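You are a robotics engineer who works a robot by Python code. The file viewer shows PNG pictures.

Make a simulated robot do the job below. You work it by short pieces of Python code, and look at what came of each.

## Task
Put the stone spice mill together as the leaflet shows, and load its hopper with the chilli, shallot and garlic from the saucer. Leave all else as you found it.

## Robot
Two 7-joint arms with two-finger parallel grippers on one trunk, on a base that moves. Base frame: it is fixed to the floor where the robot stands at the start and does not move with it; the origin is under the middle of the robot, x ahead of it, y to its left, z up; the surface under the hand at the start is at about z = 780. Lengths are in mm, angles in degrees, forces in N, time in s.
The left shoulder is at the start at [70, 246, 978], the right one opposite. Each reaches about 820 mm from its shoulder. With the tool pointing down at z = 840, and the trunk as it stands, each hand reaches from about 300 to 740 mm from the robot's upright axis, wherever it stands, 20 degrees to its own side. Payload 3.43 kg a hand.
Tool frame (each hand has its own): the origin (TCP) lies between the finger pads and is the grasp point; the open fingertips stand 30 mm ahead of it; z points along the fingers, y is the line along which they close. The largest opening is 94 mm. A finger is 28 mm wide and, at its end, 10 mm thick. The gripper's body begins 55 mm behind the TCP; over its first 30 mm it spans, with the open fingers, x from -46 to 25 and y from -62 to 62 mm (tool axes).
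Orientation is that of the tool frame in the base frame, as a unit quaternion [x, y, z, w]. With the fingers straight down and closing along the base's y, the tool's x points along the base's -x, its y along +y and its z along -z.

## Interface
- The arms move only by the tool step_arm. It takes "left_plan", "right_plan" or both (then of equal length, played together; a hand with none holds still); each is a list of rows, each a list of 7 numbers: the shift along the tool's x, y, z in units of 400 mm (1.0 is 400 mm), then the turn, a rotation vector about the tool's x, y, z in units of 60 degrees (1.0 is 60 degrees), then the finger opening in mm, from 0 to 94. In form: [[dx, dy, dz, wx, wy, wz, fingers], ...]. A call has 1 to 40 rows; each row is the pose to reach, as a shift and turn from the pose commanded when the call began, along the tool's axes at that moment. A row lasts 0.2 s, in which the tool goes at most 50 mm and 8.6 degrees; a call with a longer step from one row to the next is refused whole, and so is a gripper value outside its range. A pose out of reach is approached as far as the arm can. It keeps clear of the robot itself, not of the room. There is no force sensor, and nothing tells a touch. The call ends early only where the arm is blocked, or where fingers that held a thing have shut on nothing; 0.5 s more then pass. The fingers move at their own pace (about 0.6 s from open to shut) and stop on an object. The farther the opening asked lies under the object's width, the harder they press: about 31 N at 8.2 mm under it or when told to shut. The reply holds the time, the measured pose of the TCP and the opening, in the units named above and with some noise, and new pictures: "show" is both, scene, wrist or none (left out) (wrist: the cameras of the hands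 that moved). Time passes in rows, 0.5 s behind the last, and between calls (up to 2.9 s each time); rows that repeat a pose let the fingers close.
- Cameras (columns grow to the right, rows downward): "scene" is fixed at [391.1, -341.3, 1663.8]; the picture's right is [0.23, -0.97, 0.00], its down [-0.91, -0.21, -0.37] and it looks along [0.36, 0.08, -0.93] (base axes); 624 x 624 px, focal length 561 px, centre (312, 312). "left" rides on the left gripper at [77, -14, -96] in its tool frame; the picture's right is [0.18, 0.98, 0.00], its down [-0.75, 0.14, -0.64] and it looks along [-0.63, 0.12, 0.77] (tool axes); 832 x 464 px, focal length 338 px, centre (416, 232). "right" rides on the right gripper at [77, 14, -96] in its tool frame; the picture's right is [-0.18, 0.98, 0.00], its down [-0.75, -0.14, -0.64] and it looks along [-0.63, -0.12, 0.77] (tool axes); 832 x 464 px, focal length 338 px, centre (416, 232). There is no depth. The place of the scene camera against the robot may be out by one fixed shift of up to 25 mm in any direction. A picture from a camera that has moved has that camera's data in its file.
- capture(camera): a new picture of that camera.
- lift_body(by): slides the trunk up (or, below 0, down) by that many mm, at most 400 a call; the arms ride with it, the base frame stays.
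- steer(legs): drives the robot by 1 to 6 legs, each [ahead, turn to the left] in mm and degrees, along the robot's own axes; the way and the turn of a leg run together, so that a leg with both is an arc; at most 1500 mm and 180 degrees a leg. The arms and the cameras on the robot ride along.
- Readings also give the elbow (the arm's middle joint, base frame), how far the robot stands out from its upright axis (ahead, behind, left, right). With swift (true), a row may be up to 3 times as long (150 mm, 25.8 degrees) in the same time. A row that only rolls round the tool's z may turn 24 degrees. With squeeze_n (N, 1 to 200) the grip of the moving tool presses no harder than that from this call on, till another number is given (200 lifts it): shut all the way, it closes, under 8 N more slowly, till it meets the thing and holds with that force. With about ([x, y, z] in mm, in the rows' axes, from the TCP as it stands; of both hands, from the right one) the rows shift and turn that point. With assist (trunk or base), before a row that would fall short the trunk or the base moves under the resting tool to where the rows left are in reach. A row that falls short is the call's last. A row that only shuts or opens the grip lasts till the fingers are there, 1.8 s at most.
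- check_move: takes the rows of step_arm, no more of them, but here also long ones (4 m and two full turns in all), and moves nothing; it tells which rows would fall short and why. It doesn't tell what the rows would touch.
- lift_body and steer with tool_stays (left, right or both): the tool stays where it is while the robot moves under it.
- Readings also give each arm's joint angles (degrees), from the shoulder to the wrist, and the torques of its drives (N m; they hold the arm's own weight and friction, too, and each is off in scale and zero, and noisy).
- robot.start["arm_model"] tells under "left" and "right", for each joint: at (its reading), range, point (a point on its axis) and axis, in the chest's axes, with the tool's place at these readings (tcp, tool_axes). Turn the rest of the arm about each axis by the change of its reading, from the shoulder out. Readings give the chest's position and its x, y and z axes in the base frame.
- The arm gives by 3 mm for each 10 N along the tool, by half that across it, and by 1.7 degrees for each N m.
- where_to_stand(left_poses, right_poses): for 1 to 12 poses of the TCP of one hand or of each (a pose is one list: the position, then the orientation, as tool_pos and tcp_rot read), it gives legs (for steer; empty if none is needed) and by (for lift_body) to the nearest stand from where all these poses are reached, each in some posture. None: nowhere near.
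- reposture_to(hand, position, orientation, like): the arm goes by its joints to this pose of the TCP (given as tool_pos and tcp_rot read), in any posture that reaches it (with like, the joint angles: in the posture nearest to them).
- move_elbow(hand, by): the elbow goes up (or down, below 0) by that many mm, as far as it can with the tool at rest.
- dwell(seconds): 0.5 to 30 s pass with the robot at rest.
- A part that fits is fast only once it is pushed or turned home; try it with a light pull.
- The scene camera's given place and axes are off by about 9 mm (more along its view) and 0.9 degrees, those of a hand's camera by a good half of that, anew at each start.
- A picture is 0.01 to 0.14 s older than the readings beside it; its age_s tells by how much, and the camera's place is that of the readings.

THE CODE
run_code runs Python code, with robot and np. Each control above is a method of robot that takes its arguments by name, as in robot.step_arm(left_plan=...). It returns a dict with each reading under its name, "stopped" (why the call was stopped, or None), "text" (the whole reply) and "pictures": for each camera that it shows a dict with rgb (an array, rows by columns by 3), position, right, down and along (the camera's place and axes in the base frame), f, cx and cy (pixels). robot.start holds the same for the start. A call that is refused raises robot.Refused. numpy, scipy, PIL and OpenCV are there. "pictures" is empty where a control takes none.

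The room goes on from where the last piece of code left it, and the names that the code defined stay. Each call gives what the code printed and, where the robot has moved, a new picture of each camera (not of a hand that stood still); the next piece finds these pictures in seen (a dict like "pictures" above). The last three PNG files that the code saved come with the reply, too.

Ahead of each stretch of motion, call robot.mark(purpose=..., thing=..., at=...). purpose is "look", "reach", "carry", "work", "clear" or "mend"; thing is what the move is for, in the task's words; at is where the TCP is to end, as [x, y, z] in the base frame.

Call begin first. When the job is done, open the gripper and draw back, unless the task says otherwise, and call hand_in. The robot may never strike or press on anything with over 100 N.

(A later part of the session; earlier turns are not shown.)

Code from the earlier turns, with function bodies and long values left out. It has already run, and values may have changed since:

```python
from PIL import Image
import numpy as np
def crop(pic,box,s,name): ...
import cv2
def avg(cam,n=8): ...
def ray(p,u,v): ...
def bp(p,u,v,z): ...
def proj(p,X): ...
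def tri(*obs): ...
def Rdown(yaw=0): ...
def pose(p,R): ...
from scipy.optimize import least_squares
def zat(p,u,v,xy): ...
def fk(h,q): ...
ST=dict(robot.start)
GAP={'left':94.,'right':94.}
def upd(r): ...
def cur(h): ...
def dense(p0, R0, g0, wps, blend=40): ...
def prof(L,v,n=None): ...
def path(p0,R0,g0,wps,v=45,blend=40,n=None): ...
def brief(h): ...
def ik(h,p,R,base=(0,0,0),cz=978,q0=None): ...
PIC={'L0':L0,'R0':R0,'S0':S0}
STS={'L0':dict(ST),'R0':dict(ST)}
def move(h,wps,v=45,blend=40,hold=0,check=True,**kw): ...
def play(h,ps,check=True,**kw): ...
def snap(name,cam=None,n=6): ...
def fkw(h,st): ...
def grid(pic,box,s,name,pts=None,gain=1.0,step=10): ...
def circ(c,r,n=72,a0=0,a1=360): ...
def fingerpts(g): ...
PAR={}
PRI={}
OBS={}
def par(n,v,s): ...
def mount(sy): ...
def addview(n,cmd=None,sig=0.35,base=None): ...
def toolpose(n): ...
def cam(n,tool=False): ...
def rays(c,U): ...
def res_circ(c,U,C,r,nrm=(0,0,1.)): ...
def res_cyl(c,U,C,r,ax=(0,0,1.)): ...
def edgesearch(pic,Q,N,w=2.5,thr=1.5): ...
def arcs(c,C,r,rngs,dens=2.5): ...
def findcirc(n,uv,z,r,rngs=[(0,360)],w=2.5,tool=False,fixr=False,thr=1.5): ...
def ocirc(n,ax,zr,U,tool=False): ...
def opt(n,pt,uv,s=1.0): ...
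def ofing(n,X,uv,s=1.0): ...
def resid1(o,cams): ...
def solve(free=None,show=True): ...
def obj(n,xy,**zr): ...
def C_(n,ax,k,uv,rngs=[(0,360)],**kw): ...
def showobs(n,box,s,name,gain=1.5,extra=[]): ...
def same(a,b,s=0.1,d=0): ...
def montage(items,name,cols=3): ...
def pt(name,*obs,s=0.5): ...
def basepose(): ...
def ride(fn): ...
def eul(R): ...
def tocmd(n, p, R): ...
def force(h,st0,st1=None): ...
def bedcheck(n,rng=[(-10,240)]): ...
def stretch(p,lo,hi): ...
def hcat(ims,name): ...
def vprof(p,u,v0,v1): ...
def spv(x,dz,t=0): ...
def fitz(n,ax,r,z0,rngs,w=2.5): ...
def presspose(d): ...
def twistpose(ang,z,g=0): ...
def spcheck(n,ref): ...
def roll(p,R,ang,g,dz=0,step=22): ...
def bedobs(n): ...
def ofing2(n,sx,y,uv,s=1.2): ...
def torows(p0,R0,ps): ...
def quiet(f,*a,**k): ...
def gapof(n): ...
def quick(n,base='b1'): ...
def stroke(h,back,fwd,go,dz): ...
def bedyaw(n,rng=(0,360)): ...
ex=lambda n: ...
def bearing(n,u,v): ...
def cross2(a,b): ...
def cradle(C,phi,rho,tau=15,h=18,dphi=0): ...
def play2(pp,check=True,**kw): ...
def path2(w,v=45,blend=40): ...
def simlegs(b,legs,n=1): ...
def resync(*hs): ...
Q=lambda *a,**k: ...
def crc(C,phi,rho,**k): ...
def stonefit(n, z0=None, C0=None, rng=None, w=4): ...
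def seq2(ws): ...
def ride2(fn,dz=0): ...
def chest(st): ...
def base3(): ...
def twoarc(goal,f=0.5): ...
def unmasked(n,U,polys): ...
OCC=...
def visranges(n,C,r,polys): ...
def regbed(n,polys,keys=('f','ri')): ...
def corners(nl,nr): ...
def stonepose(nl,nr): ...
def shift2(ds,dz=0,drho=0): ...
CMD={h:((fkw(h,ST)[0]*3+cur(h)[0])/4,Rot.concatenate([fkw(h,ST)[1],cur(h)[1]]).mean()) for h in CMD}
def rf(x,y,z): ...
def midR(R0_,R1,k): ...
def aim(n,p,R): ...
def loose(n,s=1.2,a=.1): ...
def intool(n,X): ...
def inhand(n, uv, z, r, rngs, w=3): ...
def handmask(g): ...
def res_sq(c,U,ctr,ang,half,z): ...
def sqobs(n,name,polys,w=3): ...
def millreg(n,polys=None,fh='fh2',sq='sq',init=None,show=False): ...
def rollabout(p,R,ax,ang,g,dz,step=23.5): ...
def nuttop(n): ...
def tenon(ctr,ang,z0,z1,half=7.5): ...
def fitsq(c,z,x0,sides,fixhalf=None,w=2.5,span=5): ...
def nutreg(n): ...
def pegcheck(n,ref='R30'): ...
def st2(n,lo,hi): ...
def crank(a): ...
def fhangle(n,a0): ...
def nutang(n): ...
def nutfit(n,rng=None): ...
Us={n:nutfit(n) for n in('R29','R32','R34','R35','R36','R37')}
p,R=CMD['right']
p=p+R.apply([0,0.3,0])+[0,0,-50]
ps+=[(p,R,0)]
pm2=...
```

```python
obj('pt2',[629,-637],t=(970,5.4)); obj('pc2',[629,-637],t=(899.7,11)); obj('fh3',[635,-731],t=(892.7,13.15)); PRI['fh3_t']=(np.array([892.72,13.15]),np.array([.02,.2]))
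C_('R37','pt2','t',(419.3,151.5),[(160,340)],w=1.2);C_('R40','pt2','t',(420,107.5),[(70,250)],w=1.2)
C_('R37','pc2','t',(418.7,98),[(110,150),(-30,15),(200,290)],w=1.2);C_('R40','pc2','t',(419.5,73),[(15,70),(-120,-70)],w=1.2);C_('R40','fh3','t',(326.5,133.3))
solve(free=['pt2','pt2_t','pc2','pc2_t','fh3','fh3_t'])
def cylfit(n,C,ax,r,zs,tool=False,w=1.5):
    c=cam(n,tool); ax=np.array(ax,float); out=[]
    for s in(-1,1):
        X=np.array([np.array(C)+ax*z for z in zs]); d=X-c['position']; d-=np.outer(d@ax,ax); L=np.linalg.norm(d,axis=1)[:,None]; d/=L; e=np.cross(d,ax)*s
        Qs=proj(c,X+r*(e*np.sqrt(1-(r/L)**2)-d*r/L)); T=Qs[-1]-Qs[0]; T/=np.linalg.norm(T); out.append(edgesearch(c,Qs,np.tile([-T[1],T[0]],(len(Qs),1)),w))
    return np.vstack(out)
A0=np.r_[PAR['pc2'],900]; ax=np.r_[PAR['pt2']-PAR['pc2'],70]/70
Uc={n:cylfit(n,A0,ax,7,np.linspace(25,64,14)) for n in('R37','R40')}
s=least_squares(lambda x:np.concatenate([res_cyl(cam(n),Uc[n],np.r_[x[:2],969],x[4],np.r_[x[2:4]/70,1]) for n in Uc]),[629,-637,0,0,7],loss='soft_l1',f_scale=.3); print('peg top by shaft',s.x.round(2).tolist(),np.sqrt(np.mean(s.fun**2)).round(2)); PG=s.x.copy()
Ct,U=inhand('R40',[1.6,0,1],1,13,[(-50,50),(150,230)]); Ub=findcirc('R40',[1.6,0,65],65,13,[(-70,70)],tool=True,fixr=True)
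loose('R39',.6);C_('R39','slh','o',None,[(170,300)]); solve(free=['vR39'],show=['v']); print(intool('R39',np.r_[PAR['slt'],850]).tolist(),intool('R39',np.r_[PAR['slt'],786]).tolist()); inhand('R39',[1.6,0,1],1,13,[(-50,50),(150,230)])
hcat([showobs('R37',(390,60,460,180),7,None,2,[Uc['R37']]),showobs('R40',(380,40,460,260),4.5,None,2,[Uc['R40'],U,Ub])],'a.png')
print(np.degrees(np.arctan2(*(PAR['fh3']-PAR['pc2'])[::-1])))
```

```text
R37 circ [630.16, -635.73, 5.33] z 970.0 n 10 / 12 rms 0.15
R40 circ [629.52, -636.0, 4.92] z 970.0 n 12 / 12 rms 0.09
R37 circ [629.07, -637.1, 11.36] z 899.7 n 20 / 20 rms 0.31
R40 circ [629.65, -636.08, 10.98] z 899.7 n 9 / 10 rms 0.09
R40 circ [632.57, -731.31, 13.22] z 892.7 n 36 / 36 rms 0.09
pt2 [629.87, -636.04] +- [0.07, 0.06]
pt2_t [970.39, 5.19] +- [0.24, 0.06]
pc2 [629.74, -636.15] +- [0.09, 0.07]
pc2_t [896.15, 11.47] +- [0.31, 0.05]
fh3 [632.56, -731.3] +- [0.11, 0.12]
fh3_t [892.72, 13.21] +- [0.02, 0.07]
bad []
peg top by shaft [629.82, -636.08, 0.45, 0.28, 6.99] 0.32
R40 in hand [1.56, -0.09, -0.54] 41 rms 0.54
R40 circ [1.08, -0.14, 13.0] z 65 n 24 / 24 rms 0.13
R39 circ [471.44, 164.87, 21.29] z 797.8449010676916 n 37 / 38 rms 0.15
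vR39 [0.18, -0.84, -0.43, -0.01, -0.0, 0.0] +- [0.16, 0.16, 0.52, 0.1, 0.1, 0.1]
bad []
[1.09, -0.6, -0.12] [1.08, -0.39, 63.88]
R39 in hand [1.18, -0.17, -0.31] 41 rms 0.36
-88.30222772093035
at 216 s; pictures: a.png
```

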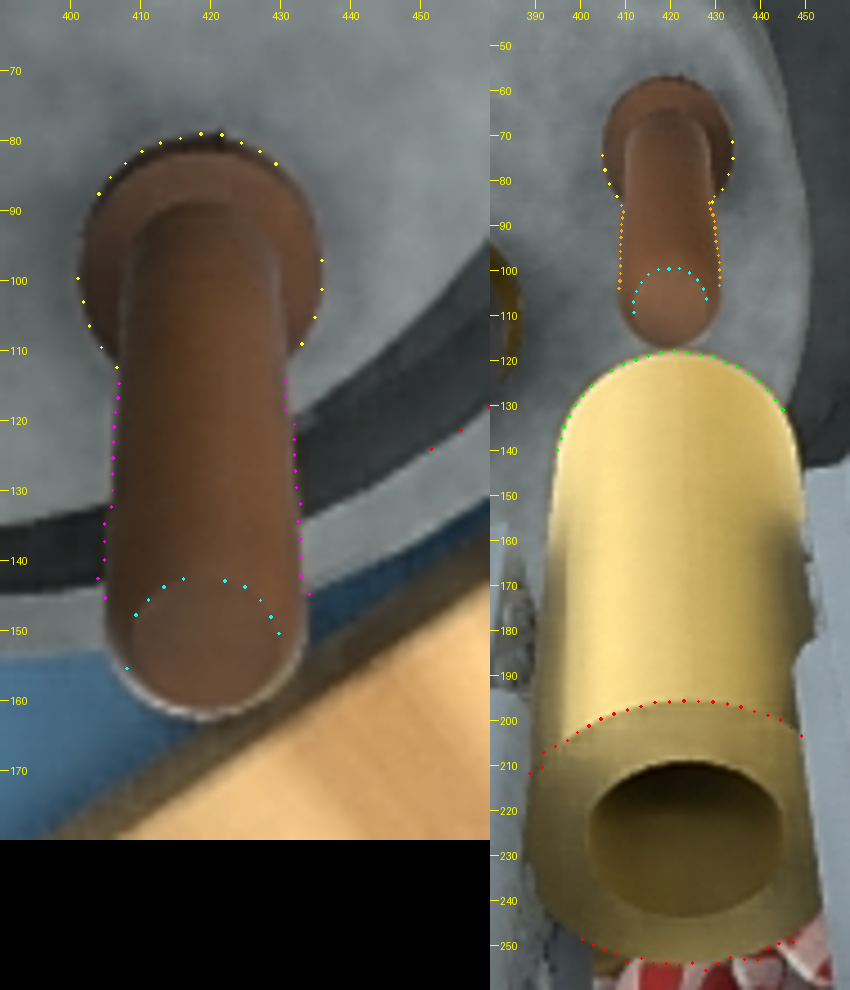

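```python
Rg=Rdown(-20); SB=np.array([1.3,-0.15,64]); PGT=np.array([629.7,-636.1,970.])
p,R=aim('R40',PGT-Rg.apply(SB),Rg); pSl=p.copy()
r=play('right',[(p+[0,0,d],R,0) for d in(38,22,9,3,0,-3,-8,-13)]); quick('R41','b4'); print(force('right',STS['R40']))
quiet(millreg,'R41',pm2,fh='fh3',sq=None); print(intool('R41',PGT).tolist()); findcirc('R41',[1.6,0,65],65,13,[(-70,70)],tool=True,fixr=True); findcirc('R41',[1.6,0,0],0,7.6,[(-70,70)],tool=True,fixr=True); findcirc('R40',[1.6,0,0],0,7.6,[(-70,70)],tool=True,fixr=True);
```

```text
right t 218.0 [ 629.6 -637.2 1020.1] tilt/yaw [  0.3   0.4 -19.8] gap 24.0 q [153.2, 41.2, -97.3, 98.2, 57.7, -61.2, -46.3] tq [1.21, -13.94, -5.35, -5.34, 0.05, 0.15, 0.04] base [151.5, -128.2, 41.9] chest z 1220.8
rows 8 err [ 0.3 -1.3 -2.4]
(array([ 0.2, -2.1, -0.2]), [0.31, 0.12, 0.04])
[0.91, 1.37, 50.86]
R41 circ [1.08, -0.15, 13.0] z 65 n 24 / 24 rms 0.12
R41 circ [1.3, -0.11, 7.6] z 0 n 18 / 18 rms 0.13
R40 circ [1.3, -0.12, 7.6] z 0 n 18 / 18 rms 0.16
at 218 s; pictures: scene, right
```

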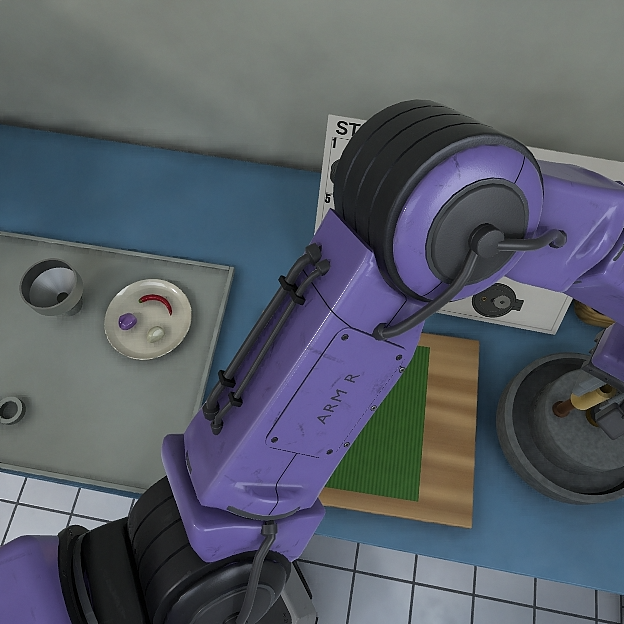

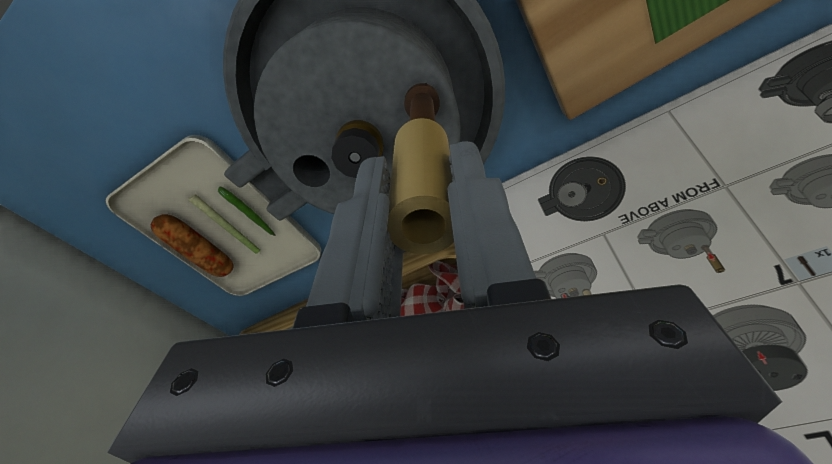

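```python
p,R=CMD['right']; p=p+R.apply([-0.2,1.0,0])
r=play('right',[(p+[0,0,-d],R,0) for d in(4,13,25,37,48,55,59,61)]); quick('R42','b4'); print(force('right',STS['R41']))
quiet(millreg,'R42',pm2,fh='fh3',sq=None); print(intool('R42',PGT).tolist(),intool('R42',[629.4,-636.3,899.7]).tolist()); findcirc('R42',[1.6,0,65],65,13,[(-70,70)],tool=True,fixr=True)
grid(PIC['R42'],(370,100,480,270),5,'a.png',None,2)
```

```text
right t 219.9 [ 629.8 -636.6  963.3] tilt/yaw [  0.1  -0.1 -19.8] gap 24.0 q [151.7, 48.3, -92.5, 96.9, 58.8, -53.2, -50.7] tq [1.52, -10.88, -3.64, -3.41, 0.03, 0.03, 0.03] base [151.5, -128.2, 41.9] chest z 1221.6
rows 8 err [ 0.  -1.6  1.8]
(array([ 0.4, -1.4,  7.7]), [0.11, 0.03, -0.0])
[1.05, 0.21, -6.48] [1.26, -0.22, 63.82]
R42 circ [1.06, -0.13, 13.0] z 65 n 24 / 24 rms 0.12
at 220 s; pictures: scene, right, a.png
```

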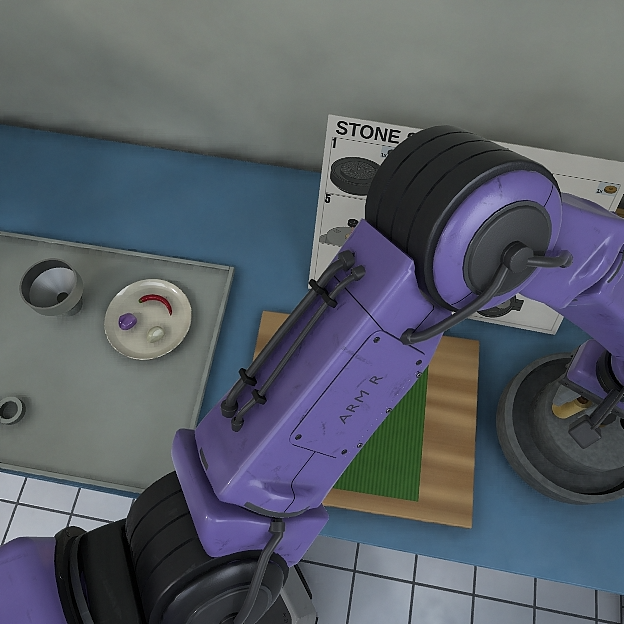

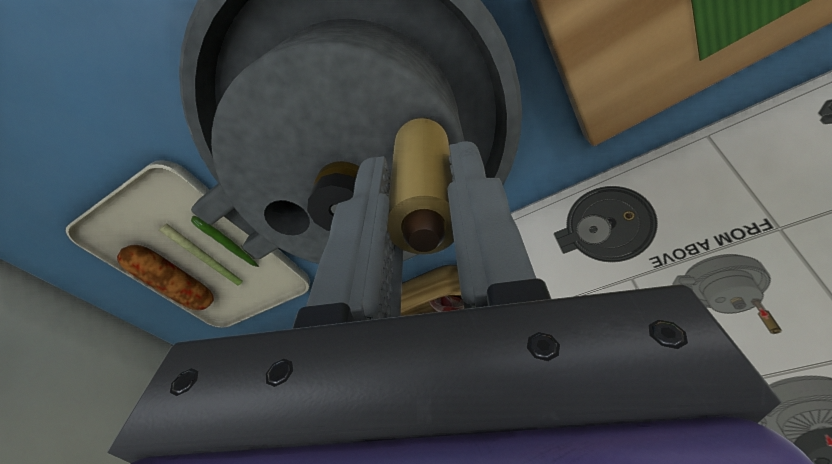

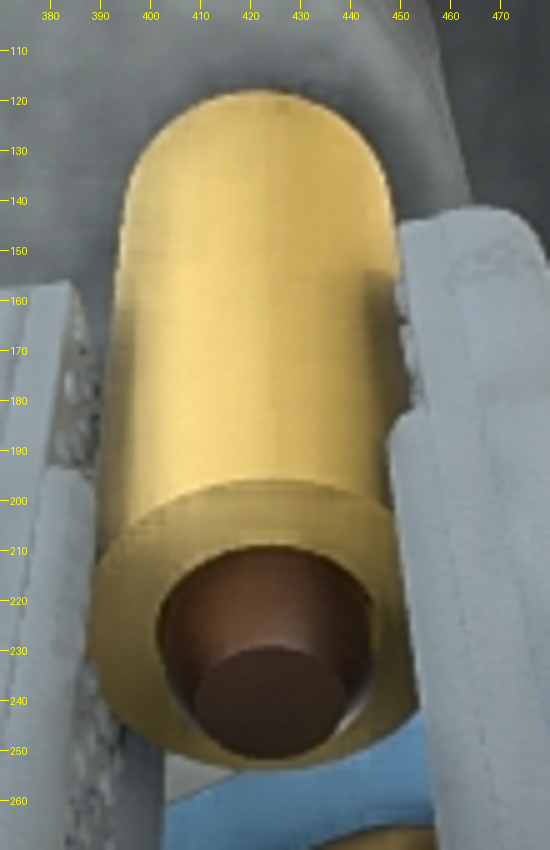

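```python
p,R=CMD['right']; robot.mark(purpose='clear',thing='handle sleeve',at=(p+[0,0,70]).round(1).tolist())
p=p+[0,0,2.5]; play('right',[(p,R,0),(p,R,50)])
robot.mark(purpose='reach',thing='hopper',at=[662,143.5,881])
r=move('right',[(p+[0,0,85],R,52),([690,-420,1035],Rdown(5),75),([690,-100,990],Rdown(30),94),([663.5,144.5,965],Rdown(45),94),([663.5,144.5,930],Rdown(45),94)],v=48,blend=[35,110,150,20]); quick('R43','b4')
loose('R43'); C_('R43','ho','ti',None,[(175,280),(0,90)],w=3); solve(free=['vR43'],show=['v']); print(intool('R43',np.r_[PAR['ho'],872]).tolist(),eul(toolpose('R43')[1]))
U=findcirc('R43',np.r_[PAR['ho'],872],872,43,[(0,90)],w=2)
showobs('R43',(290,60,560,260),4,'a.png',1.5,[U])
hcat([grid(PIC['R27'],(60,110,180,220),6,None,None,1.7),grid(PIC['R38'],(160,205,280,315),6,None,None,1.7)],'b.png')
```

```text
right t 220.8 [ 630.2 -635.9  962.6] tilt/yaw [  0.2   0.  -19.8] gap 50.1 q [151.8, 48.1, -92.5, 97.2, 58.8, -53.0, -50.9] tq [0.69, -15.1, -5.01, -4.66, 0.04, 0.08, 0.07] base [151.5, -128.3, 41.9] chest z 1221.5
rows 2 err [ 0.4 -0.9 -1.4]
right t 225.8 [662.7 143.4 928.7] tilt/yaw [ 0.3  0.  44.9] gap 92.6 q [123.3, -12.9, 3.7, 80.9, 19.0, -48.5, 18.0] tq [17.41, 3.01, -0.96, -5.88, -0.01, 0.16, 0.05] base [151.5, -128.3, 41.9] chest z 1221.0
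rows 22 err [-0.8 -1.1 -1.3]
R43 circ [662.43, 143.43, 40.93] z 872.0523353848992 n 86 / 86 rms 0.11
vR43 [0.25, 0.26, -0.57, -0.0, 0.0, 0.0] +- [0.12, 0.12, 0.2, 0.1, 0.1, 0.1]
bad []
[1.44, -0.39, 57.77] [0.24, 0.03, 44.9]
R43 circ [662.48, 143.41, 43.97] z 872 n 38 / 40 rms 0.14
at 226 s; pictures: scene, right, a.png, b.png
```

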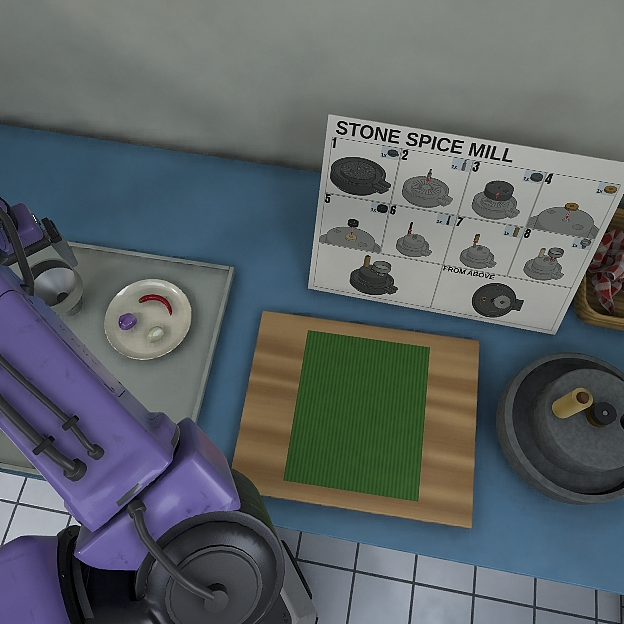

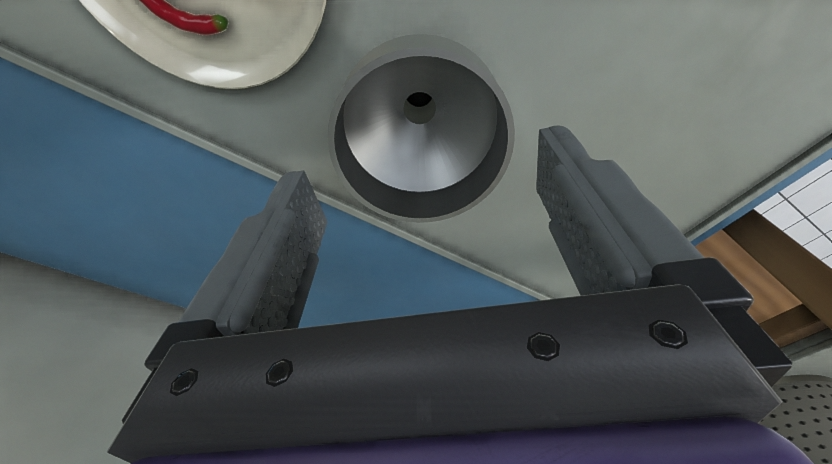

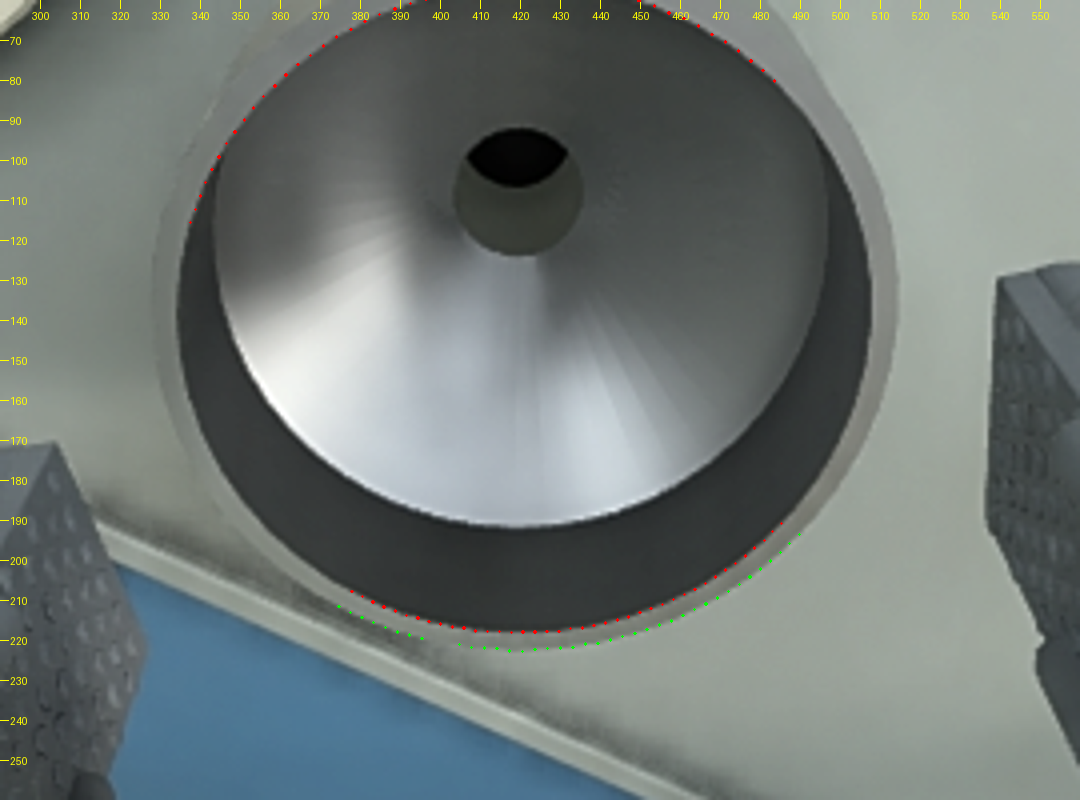

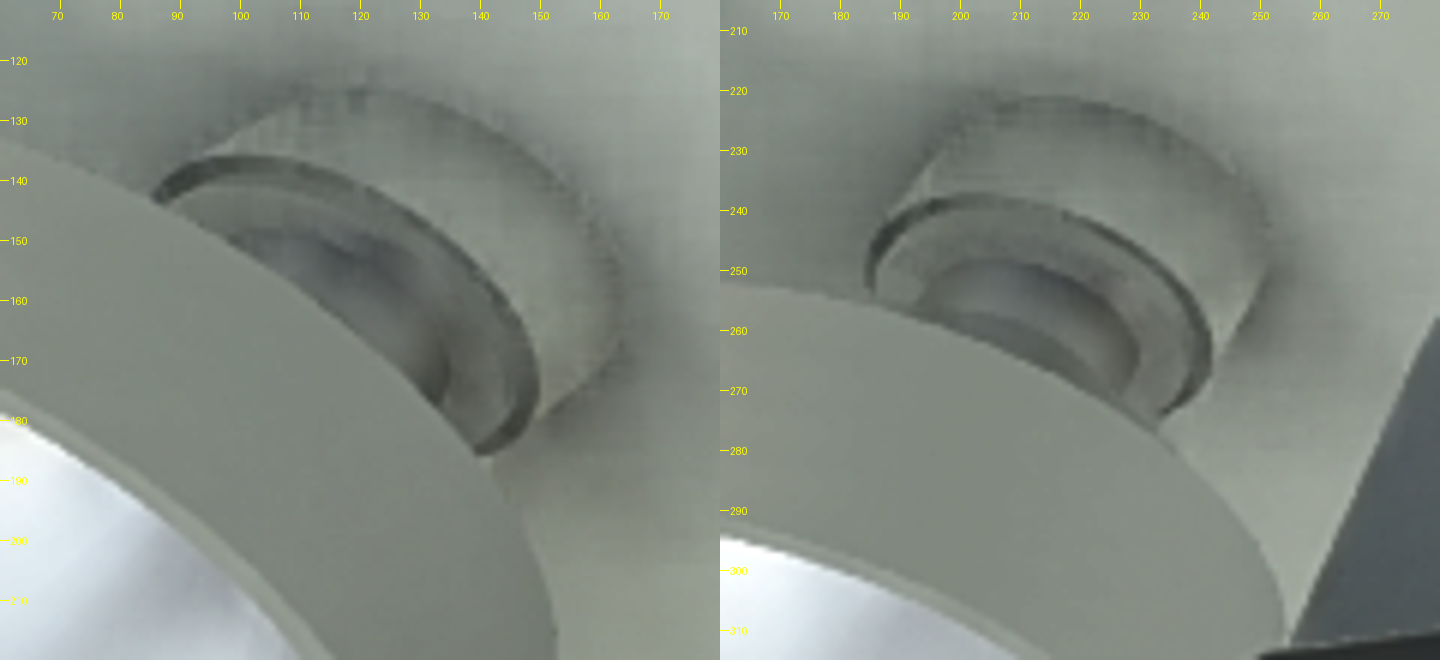

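```python
Rg=Rdown(45); p,R=aim('R43',np.r_[PAR['ho'],882]-Rg.apply([1.7,-0.1,0]),Rg)
ps=[(p+[0,0,d],R,94) for d in(38,26,18,10,3,0)]+[(p,R,70)]
r=play('right',ps); quick('R44','b4'); print(force('right',STS['R43']))
def hopfit(n):
    Ct,U=inhand(n,[1.7,0,10],10,40.9,[(-45,45),(150,225)]); Cm,U2=inhand(n,[1.7,0,36],36,40.9,[(125,240)]); U3=findcirc(n,[1.7,0,70],70,10.3,[(110,250)],tool=True,w=3); return Ct,[U,U2,U3]
Ct,Us=hopfit('R44')
par('ho_n',[812,10.3],[10,2]); par('ho_fl',[806,19],[10,2]); par('ho_b',[786,10.3],[10,.1])
C_('R43','ho','n',None,[(-50,140)]);C_('S0','ho','n',None,[(0,150)],w=1.5);C_('R38','ho','fl',None,[(90,270)],w=1.5);C_('R27','ho','fl',None,[(80,230)],w=1.5);C_('R43','ho','b',None,[(15,85)]); solve(free=['ho_n','ho_fl','ho_b'])
if 84<ST['right_finger_gap']<89:
    robot.mark(purpose='carry',thing='hopper',at=[632.6,-731.3,970])
    r=move('right',[(p+[0,0,110],R,70),([700,-150,1060],Rdown(30),70),([715,-500,1105],Rdown(10),70),([632.5,-729.5,1105],Rdown(0),70),([632.5,-729.5,1040],Rdown(0),70)],v=48,blend=[55,150,110,30]); quick('R45','b4')
    Ct,Us=hopfit('R45'); grid(PIC['R45'],(280,20,570,280),4,'a.png',Us,1.5)
```

```text
right t 227.8 [665.  143.5 883.8] tilt/yaw [-0.3 -0.2 45. ] gap 85.4 q [116.1, -13.9, 2.1, 77.3, 17.5, -44.3, 17.5] tq [17.41, 1.93, -0.89, -6.23, 0.04, -0.03, 0.04] base [151.5, -128.3, 41.9] chest z 1221.0
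rows 7 err [ 1.3 -1.1  1.6]
(array([ 0.3, -1. , -0.8]), [0.31, -0.05, -0.01])
R44 in hand [1.57, -0.27, 11.02] 73 rms 0.2
R44 in hand [2.16, 0.24, 37.25] 51 rms 0.12
R44 circ [-0.07, -0.02, 9.96] z 70 n 18 / 18 rms 0.13
R43 circ [663.8, 144.48, 10.06] z 812.0 n 21 / 21 rms 0.11
S0 circ [663.98, 145.89, 10.01] z 812.0 n 10 / 10 rms 0.07
R38 circ [661.49, 143.15, 18.46] z 806.0 n 21 / 21 rms 0.24
R27 circ [661.71, 143.65, 18.47] z 806.0 n 20 / 20 rms 0.28
R43 circ [662.72, 143.56, 9.81] z 786.0 n 7 / 7 rms 0.08
ho_n [816.67, 9.81] +- [0.33, 0.1]
ho_fl [805.24, 18.49] +- [0.14, 0.09]
ho_b [785.21, 10.28] +- [0.36, 0.1]
bad []
right t 233.4 [ 632.9 -730.  1038.1] tilt/yaw [ 0.1 -0.1  0.1] gap 85.4 q [152.6, 56.8, -108.1, 73.8, 69.1, -78.2, -62.5] tq [-1.02, -16.88, -5.95, -5.38, 0.0, 0.07, 0.04] base [151.5, -128.3, 41.9] chest z 1221.4
rows 25 err [ 0.4 -0.5 -1.9]
R45 in hand [1.54, -0.24, 11.08] 73 rms 0.18
R45 in hand [2.2, 0.31, 37.25] 51 rms 0.11
R45 circ [0.03, -0.07, 9.95] z 70 n 18 / 18 rms 0.07
at 233 s; pictures: scene, right, a.png
```

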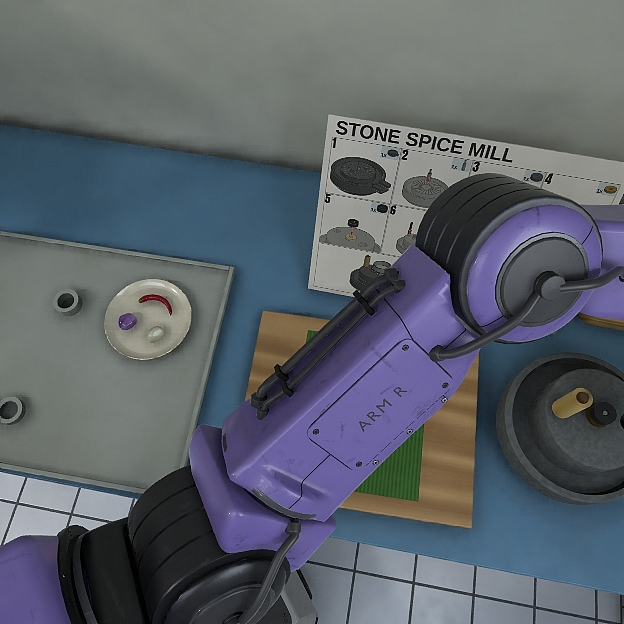

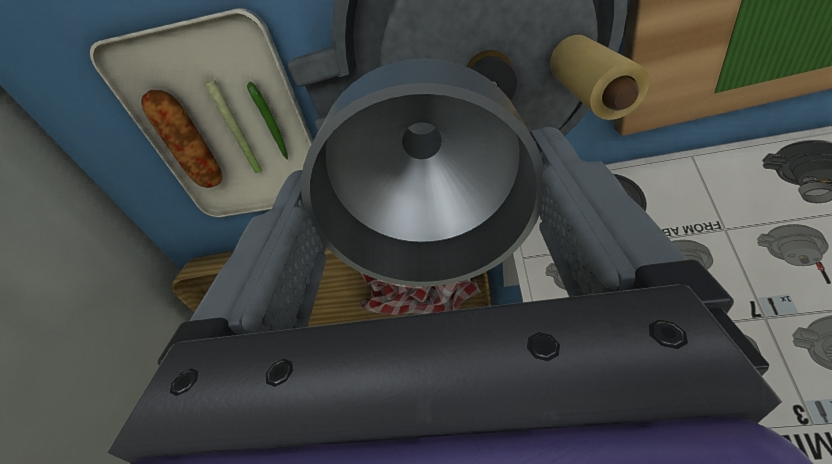

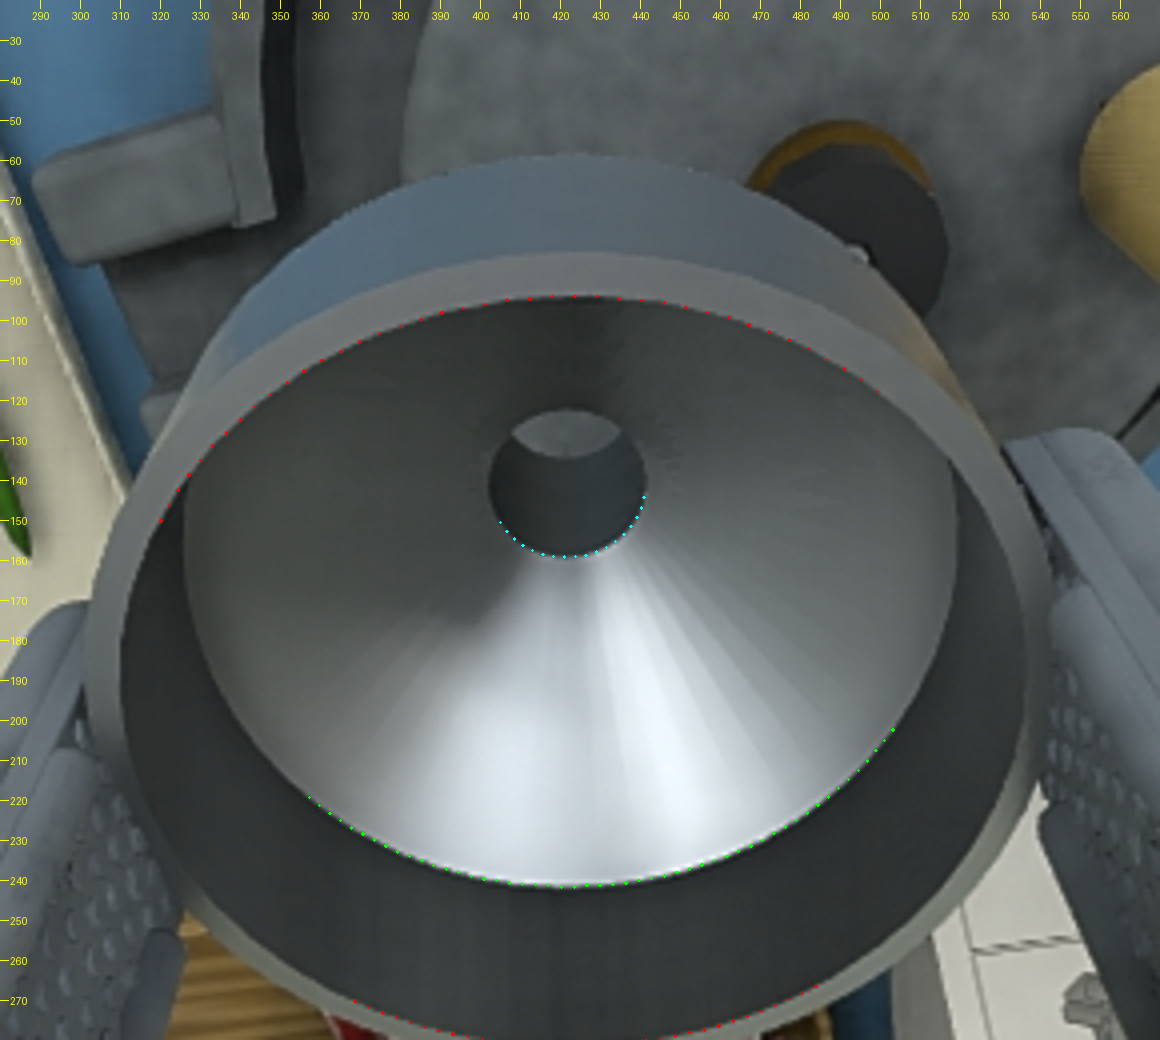

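```python
PRI['ho_b']=(np.array([786,9.9]),np.array([10,.05])); C_('R43','ho','m',None,[(-30,110)]); C_('R43','ho','n',None); 
for k in[('S0','ho_n','c'),('S0','ho_m','c'),('L3','ho_m','c')]: OBS.pop(k)
solve(free=['ho_n','ho_b','ho_m'])
def hoppose(n):
    c=cam(n,True); x=np.array([1.6,-.2,11,0,0.]); L=[('ho_ti',[(-60,50),(120,160),(200,240)]),('ho_m',[(110,250)]),('ho_n',[(0,360)]),('ho_b',[(155,225)])]
    for it in range(3):
        Us=[]
        for k,rg in L:
            d=PAR['ho_ti'][0]-PAR[k][0]; Us.append(edgesearch(c,*arcs(c,x[:3]+d*np.r_[x[3:]/86,1],PAR[k][1],rg,2),2 if it==0 else 1.3))
        def f(x): 
            a=np.r_[x[3:]/86,1]; return np.concatenate([res_circ(c,U,x[:3]+(PAR['ho_ti'][0]-PAR[k][0])*a,PAR[k][1],a/np.linalg.norm(a))*min(1,np.sqrt(12/len(U))) for (k,rg),U in zip(L,Us) if len(U)])
        s=least_squares(f,x,loss='soft_l1',f_scale=.2); x=s.x
    print(n,x.round(2).tolist(),[len(U) for U in Us],np.sqrt(np.mean(s.fun**2)).round(2)); return x[:3]+np.r_[x[3:],86],Us
hoppose('R44'); HB,Us=hoppose('R45'); print('stem bottom',HB)
pm3=[OCC['R'][0],[(300,200),(305,150),(340,92),(380,63),(425,56),(470,65),(510,95),(545,150),(545,200)],[(545,65),(555,38),(585,30),(650,75),(645,110),(610,125),(575,100)]]
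def millreg2(n,init):
    quiet(millreg,n,pm3,fh=None,sq=None,init=init)
    rg=[(a,b) for a,b in visranges(n,np.r_[PAR['ru3'],PAR['ru3_o'][0]],PAR['ru3_o'][1],pm3)]; rg=[(max(a,lo),min(b,hi)) for a,b in rg for lo,hi in[(0,135),(235,360)] if min(b,hi)-max(a,lo)>5]
    U=edgesearch(cam(n),*arcs(cam(n),np.r_[PAR['ru3'],PAR['ru3_o'][0]],PAR['ru3_o'][1],rg),1.5); ocirc(n,'ru3','ru3_o',U)
    rg=visranges(n,np.r_[PAR['wa2'],895],16,pm3); rg=[(max(a,150),min(b,250)) for a,b in rg if min(b,250)-max(a,150)>5]
    if rg: ocirc(n,'wa2','wa2_b',edgesearch(cam(n),*arcs(cam(n),np.r_[PAR['wa2'],PAR['wa2_b'][0]],16,rg),1.5))
    quiet(solve,free=['v'+n]); print(n,PAR['v'+n].round(2).tolist(),[round(float(np.linalg.norm(resid1(o,{}))),1) for o in OBS.values() if o[1]==n],'feed hole in tool',intool(n,FH).tolist(),eul(toolpose(n)[1]))
obj('ru3',[631.8,-687.3],o=(891,69.4)); PRI['ru3_o']=(np.array([891,69.4]),np.array([.3,1])); obj('wa2',[632.2,-687.5],b=(895,16)); PRI['wa2_b']=(np.array([895,16]),np.array([.3,.05]))
C_('R40','ru3','o',None,[(50,70),(100,130),(235,300)],w=1.5);C_('R41','ru3','o',None,[(100,130),(235,290)],w=1.5);C_('R37','ru3','o',None,[(-10,75),(110,160)],w=1.5)
C_('R40','wa2','b',None,[(110,220)],w=1.5);C_('R41','wa2','b',None,[(110,220)],w=1.5);C_('R37','wa2','b',None,[(140,210)],w=1.5)
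solve(free=['ru3','ru3_o','wa2','wa2_b','fh3','vR41','vR40'],show=['ru','wa','fh'])
FH=np.r_[PAR['fh3'],892.7]; millreg2('R45',PAR['vR41'])
showobs('R45',(280,0,680,200),3.8,'a.png',1.8,Us)
```

```text
R43 circ [662.22, 143.27, 40.69] z 846.0966527806324 n 62 / 62 rms 0.09
R43 circ [662.61, 143.65, 9.68] z 816.6691587439424 n 39 / 39 rms 0.17
ho_n [817.27, 9.66] +- [0.21, 0.05]
ho_b [786.36, 9.9] +- [0.25, 0.05]
ho_m [845.38, 40.83] +- [0.66, 0.36]
bad []
R44 [1.88, -0.17, 10.56, 0.24, 0.62] [82, 62, 57, 10] 0.06
R45 [1.84, -0.16, 10.65, 0.2, 0.62] [82, 62, 58, 10] 0.09
stem bottom [ 2.   0.5 96.7]
R40 circ [630.73, -686.92, 69.58] z 891.0 n 47 / 49 rms 0.23
R41 circ [630.23, -686.98, 69.23] z 891.0 n 32 / 37 rms 0.31
R37 circ [630.93, -687.14, 69.39] z 891.0 n 55 / 55 rms 0.11
R40 circ [631.48, -686.29, 15.44] z 895.0 n 12 / 13 rms 0.12
R41 circ [632.17, -686.44, 16.13] z 895.0 n 17 / 17 rms 0.11
R37 circ [632.12, -687.25, 15.99] z 895.0 n 9 / 9 rms 0.15
ru3 [630.93, -687.12] +- [0.08, 0.08]
ru3_o [890.64, 69.54] +- [0.21, 0.09]
wa2 [632.26, -686.81] +- [0.07, 0.11]
wa2_b [894.45, 16.01] +- [0.24, 0.05]
fh3 [632.6, -731.32] +- [0.07, 0.07]
bad []
R45 [1.2, -1.16, 0.19, -0.17, 0.06, -0.01] [2.4, 2.5, 1.6] feed hole in tool [1.91, 0.4, 145.67] [-0.06, -0.0, 0.06]
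at 233 s; pictures: a.png
```

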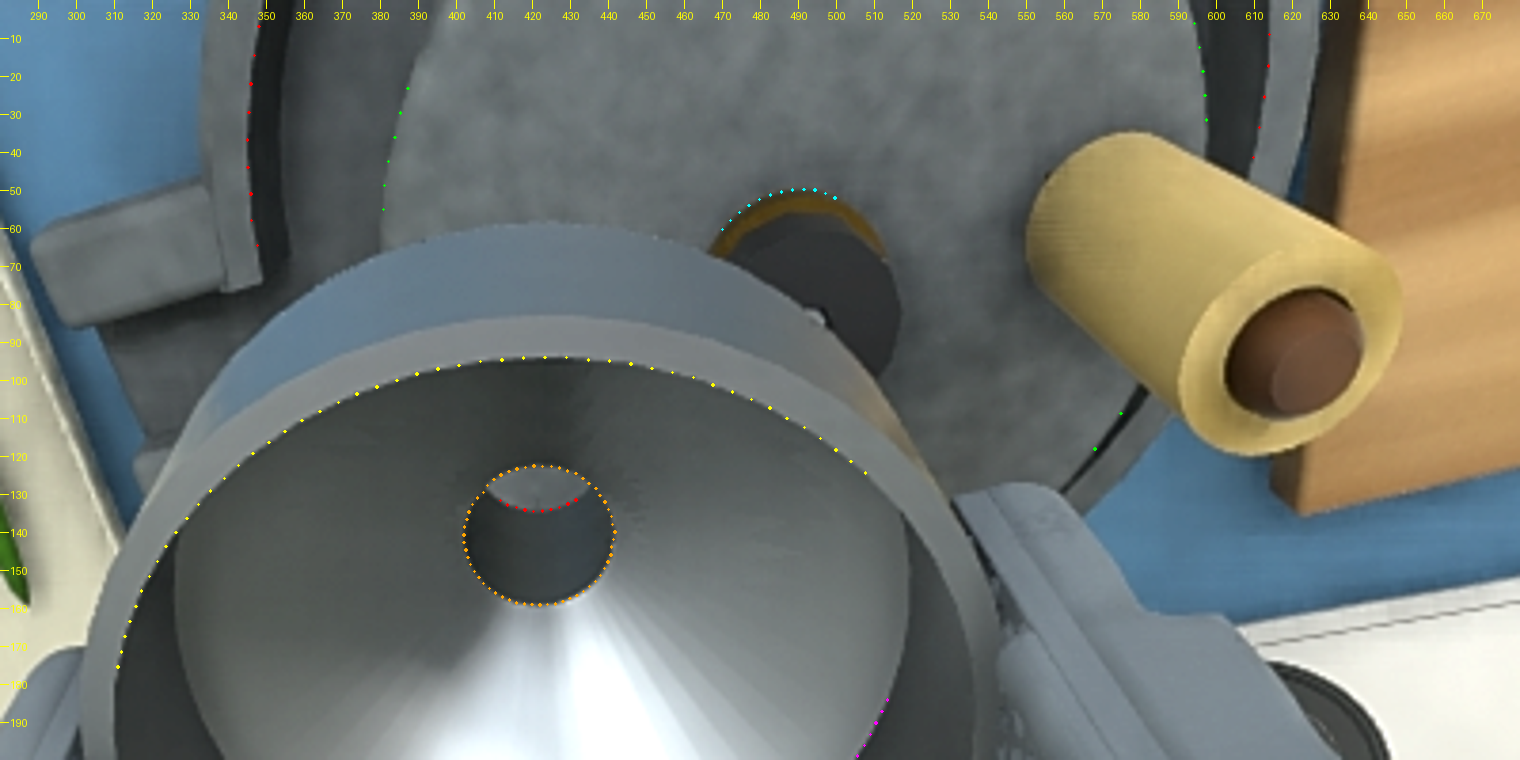

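```python
obj('sl2',[629.5,-636.3],t=(963.7,13)); PRI['sl2_t']=(np.array([963.7,13]),np.array([.2,.1])); C_('R45','sl2','t',None,[(-30,150)],w=3); solve(free=['sl2','sl2_t'])
p,R=CMD['right']
r=move('right',[(p+[0,0.5,-46.3],R,70)],v=20); quick('R46','b4')
def millreg3(n):
    global pm3
    loose(n,1.5,.1); PAR['v'+n][:]=PAR['vR45']; c=cam(n)
    pm3[2]=cv2.convexHull(np.float32(np.r_[proj(c,circ([*PAR['sl2'],966],14)),proj(c,circ([*PAR['sl2'],895],14))]))[:,0]
    quiet(millreg2,n,PAR['vR45']); Q(n,'sl2','t',None,[(-30,150)],w=3); quiet(solve,free=['v'+n])
    print(n,PAR['v'+n].round(2).tolist(),[round(float(np.linalg.norm(resid1(o,{}))),1) for o in OBS.values() if o[1]==n],'feed hole in tool',intool(n,FH).tolist(),eul(toolpose(n)[1]))
millreg3('R46'); showobs('R46',(280,0,720,220),3.4,'a.png',1.8,[proj(cam('R46'),circ(FH,13.1,36))])
```

```text
R45 circ [629.57, -635.81, 13.05] z 963.7 n 34 / 35 rms 0.16
sl2 [629.56, -635.79] +- [0.11, 0.15]
sl2_t [963.71, 13.04] +- [0.2, 0.06]
bad []
right t 234.8 [ 632.9 -730.   991.6] tilt/yaw [ 0.1 -0.1  0.1] gap 85.4 q [151.7, 60.8, -104.2, 73.7, 67.8, -72.0, -65.1] tq [-1.89, -16.59, -5.79, -5.78, 0.01, 0.14, 0.06] base [151.5, -128.3, 41.9] chest z 1221.4
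rows 4 err [ 0.4 -1.  -2.1]
R46 [0.59, -1.38, 0.1, -0.07, -0.0, 0.01] [2.9, 4.1, 1.5, 2.2] feed hole in tool [1.21, -0.51, 100.03] [0.0, -0.08, 0.07]
at 235 s; pictures: scene, right, a.png
```

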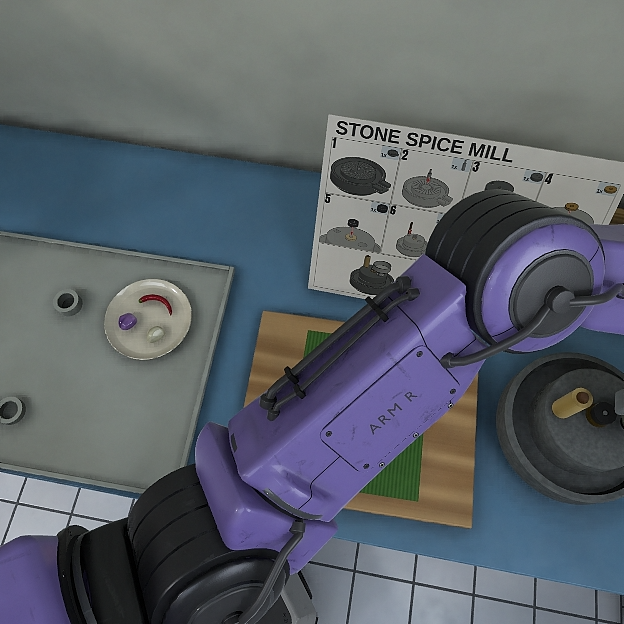

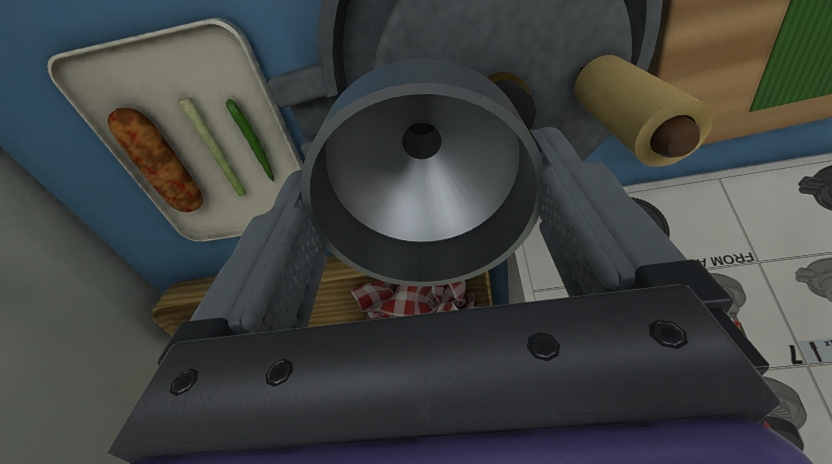

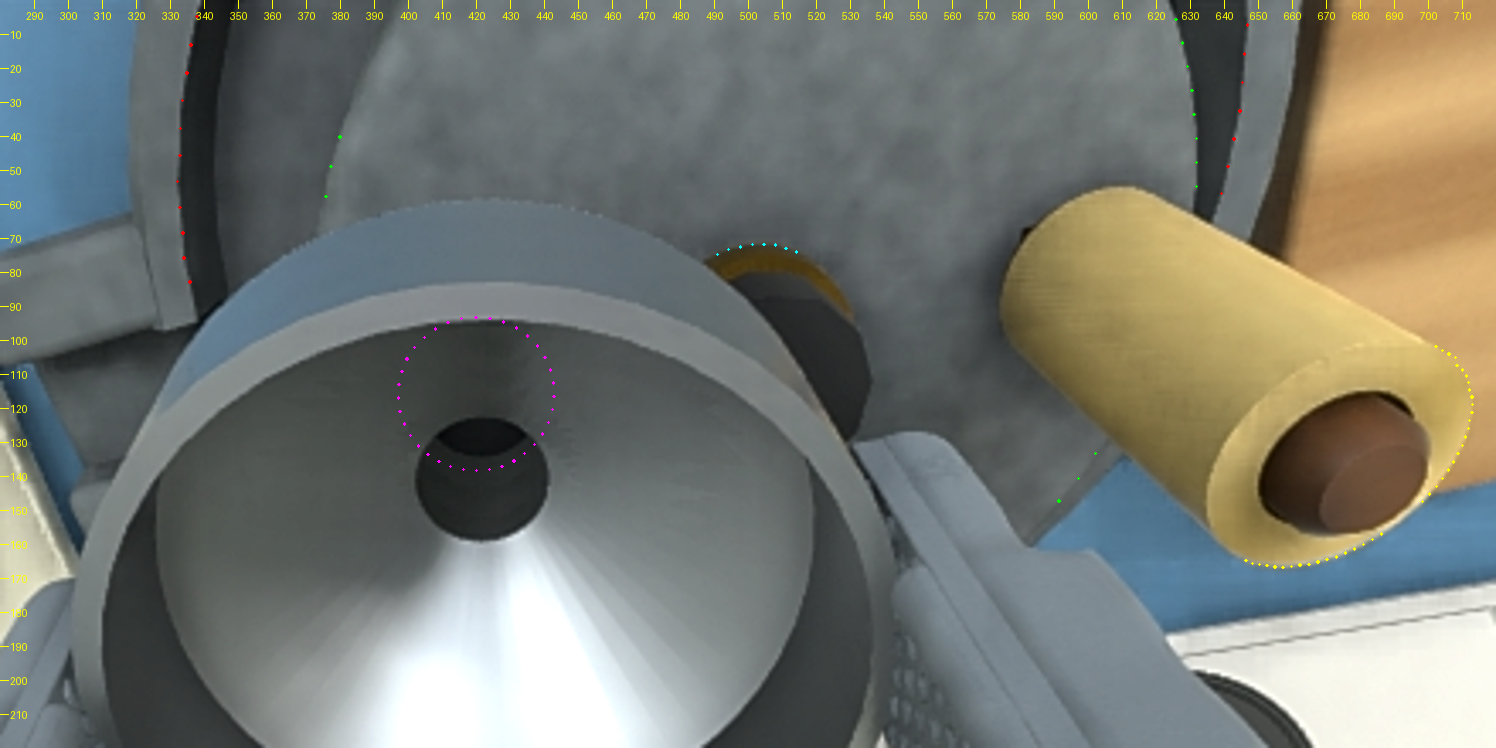

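```python
print(CMD['right'][0], CMD['right'][1].as_quat(), GAP)
print(ST.keys() if hasattr(ST,'keys') else ST)
```

```text
[ 632.5 -729.   993.7] [0. 1. 0. 0.] {'left': 94.0, 'right': 70.0}
dict_keys(['stopped', 'text', 'time', 'left_tool_pos', 'left_tcp_rot', 'left_finger_gap', 'left_joint angles', 'left_joint torques', 'left_elbow', 'right_tool_pos', 'right_tcp_rot', 'right_finger_gap', 'right_joint angles', 'right_joint torques', 'right_elbow', 'trunk travel left (down, up)', 'robot x, y, heading', 'stands out', 'chest position', 'chest axes', 'pictures', 'arm_model', "left joints allow a turn about the tool's z of", 'stopped in row 9 (left hand)', "right joints allow a turn about the tool's z of"])
at 235 s; pictures: none, as the robot has not moved
```

```python
quick('R47','b4'); millreg3('R47')
Image.fromarray(PIC['R47']['rgb']).save('a.png')
print(cur('right')[0], eul(cur('right')[1]))
```

```text
R47 [0.58, -1.39, 0.11, -0.07, -0.01, 0.01] [2.9, 4.3, 1.5, 2.0] feed hole in tool [1.21, -0.51, 100.03] [0.0, -0.09, 0.08]
[ 632.9 -730.   991.6] [0.11, -0.11, 0.11]
at 235 s; pictures: a.png
```

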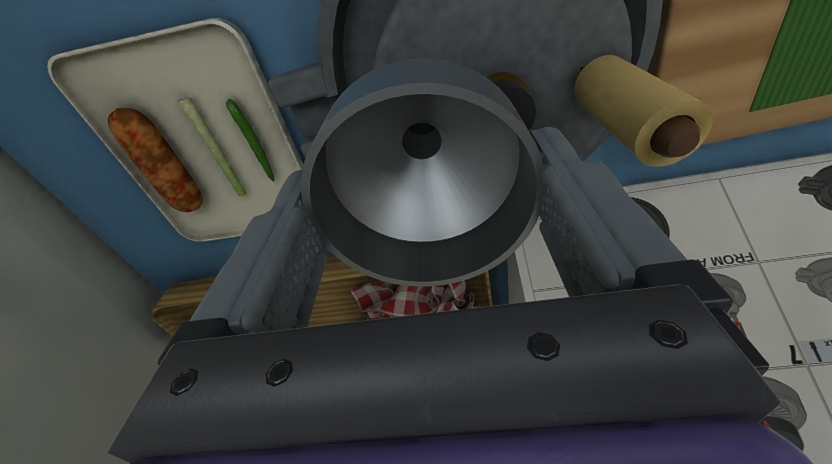

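```python
robot.mark(purpose='carry',thing='hopper',at=[633.2,-729.8,974])
R=Rdown(0); p=np.array([633.2,-729.8,993.7])
play('right',[(p+[0,0,-1],R,70),(p+[0,0,-4],R,70),(p+[0,0,-8],R,70),(p+[0,0,-11],R,70)])
print(force('right',STS['R47']))
quick('R48','b4'); hoppose('R48'); millreg3('R48')
```

```text
right t 236.0 [ 634.  -731.2  980.6] tilt/yaw [ 0.1 -0.1  0.1] gap 85.4 q [151.6, 62.2, -103.4, 72.9, 67.5, -70.8, -65.3] tq [-1.76, -16.47, -5.79, -5.39, -0.01, 0.12, 0.01] base [151.5, -128.3, 41.9] chest z 1221.4
rows 4 err [ 0.8 -1.4 -2.1]
(array([ 0.8, -0.6,  0.3]), [0.09, 0.13, -0.03])
R48 [1.85, -0.16, 10.62, 0.27, 0.61] [82, 62, 58, 10] 0.07
R48 [0.72, -1.25, -0.4, -0.09, 0.14, 0.05] [2.5, 7.4, 2.0, 2.5] feed hole in tool [1.94, 0.72, 88.23] [-0.0, 0.05, 0.11]
at 236 s; pictures: scene, right
```

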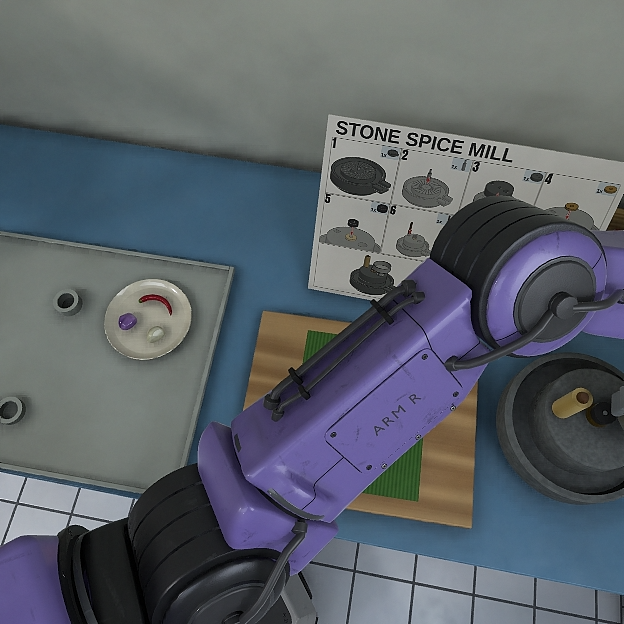

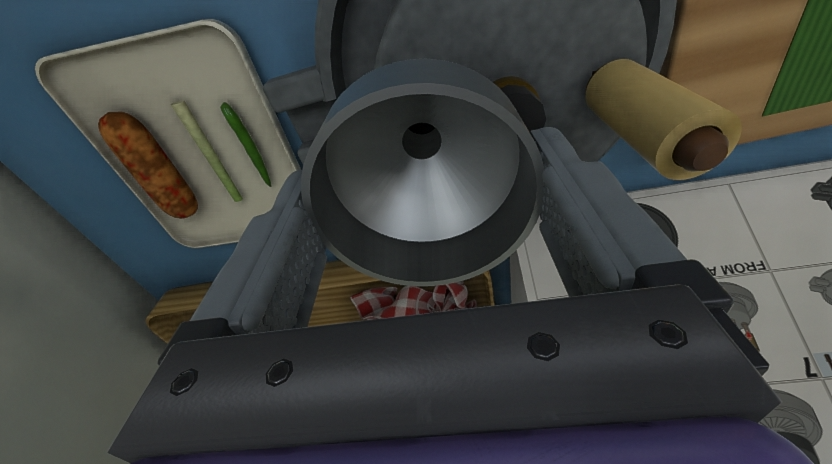

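```python
robot.mark(purpose='work',thing='hopper',at=[633.2,-729.6,968])
p=np.array([633.1,-729.6,982.7])
play('right',[(p+[0,0,-z],R,70) for z in (3,7,11,13,14)])
print(force('right',STS['R48']))
quick('R49','b4'); hoppose('R49'); millreg3('R49')
```

```text
right t 237.4 [ 632.6 -730.   970.5] tilt/yaw [-0.2 -0.1  0.1] gap 85.4 q [151.3, 63.3, -102.2, 72.7, 67.0, -69.0, -65.9] tq [-0.86, -12.88, -4.33, -3.7, -0.03, 0.22, -0.01] base [151.5, -128.3, 41.9] chest z 1220.9
rows 5 err [-0.5 -0.4  1.8]
(array([0.4, 0.4, 7.9]), [0.05, 0.07, -0.01])
R49 [1.85, -0.16, 10.62, 0.28, 0.61] [82, 62, 58, 10] 0.07
R49 [0.69, -1.91, 0.5, -0.03, 0.08, 0.05] [2.5, 2.9, 1.6, 2.7] feed hole in tool [1.63, 0.02, 78.12] [-0.26, -0.09, 0.07]
at 237 s; pictures: scene, right
```

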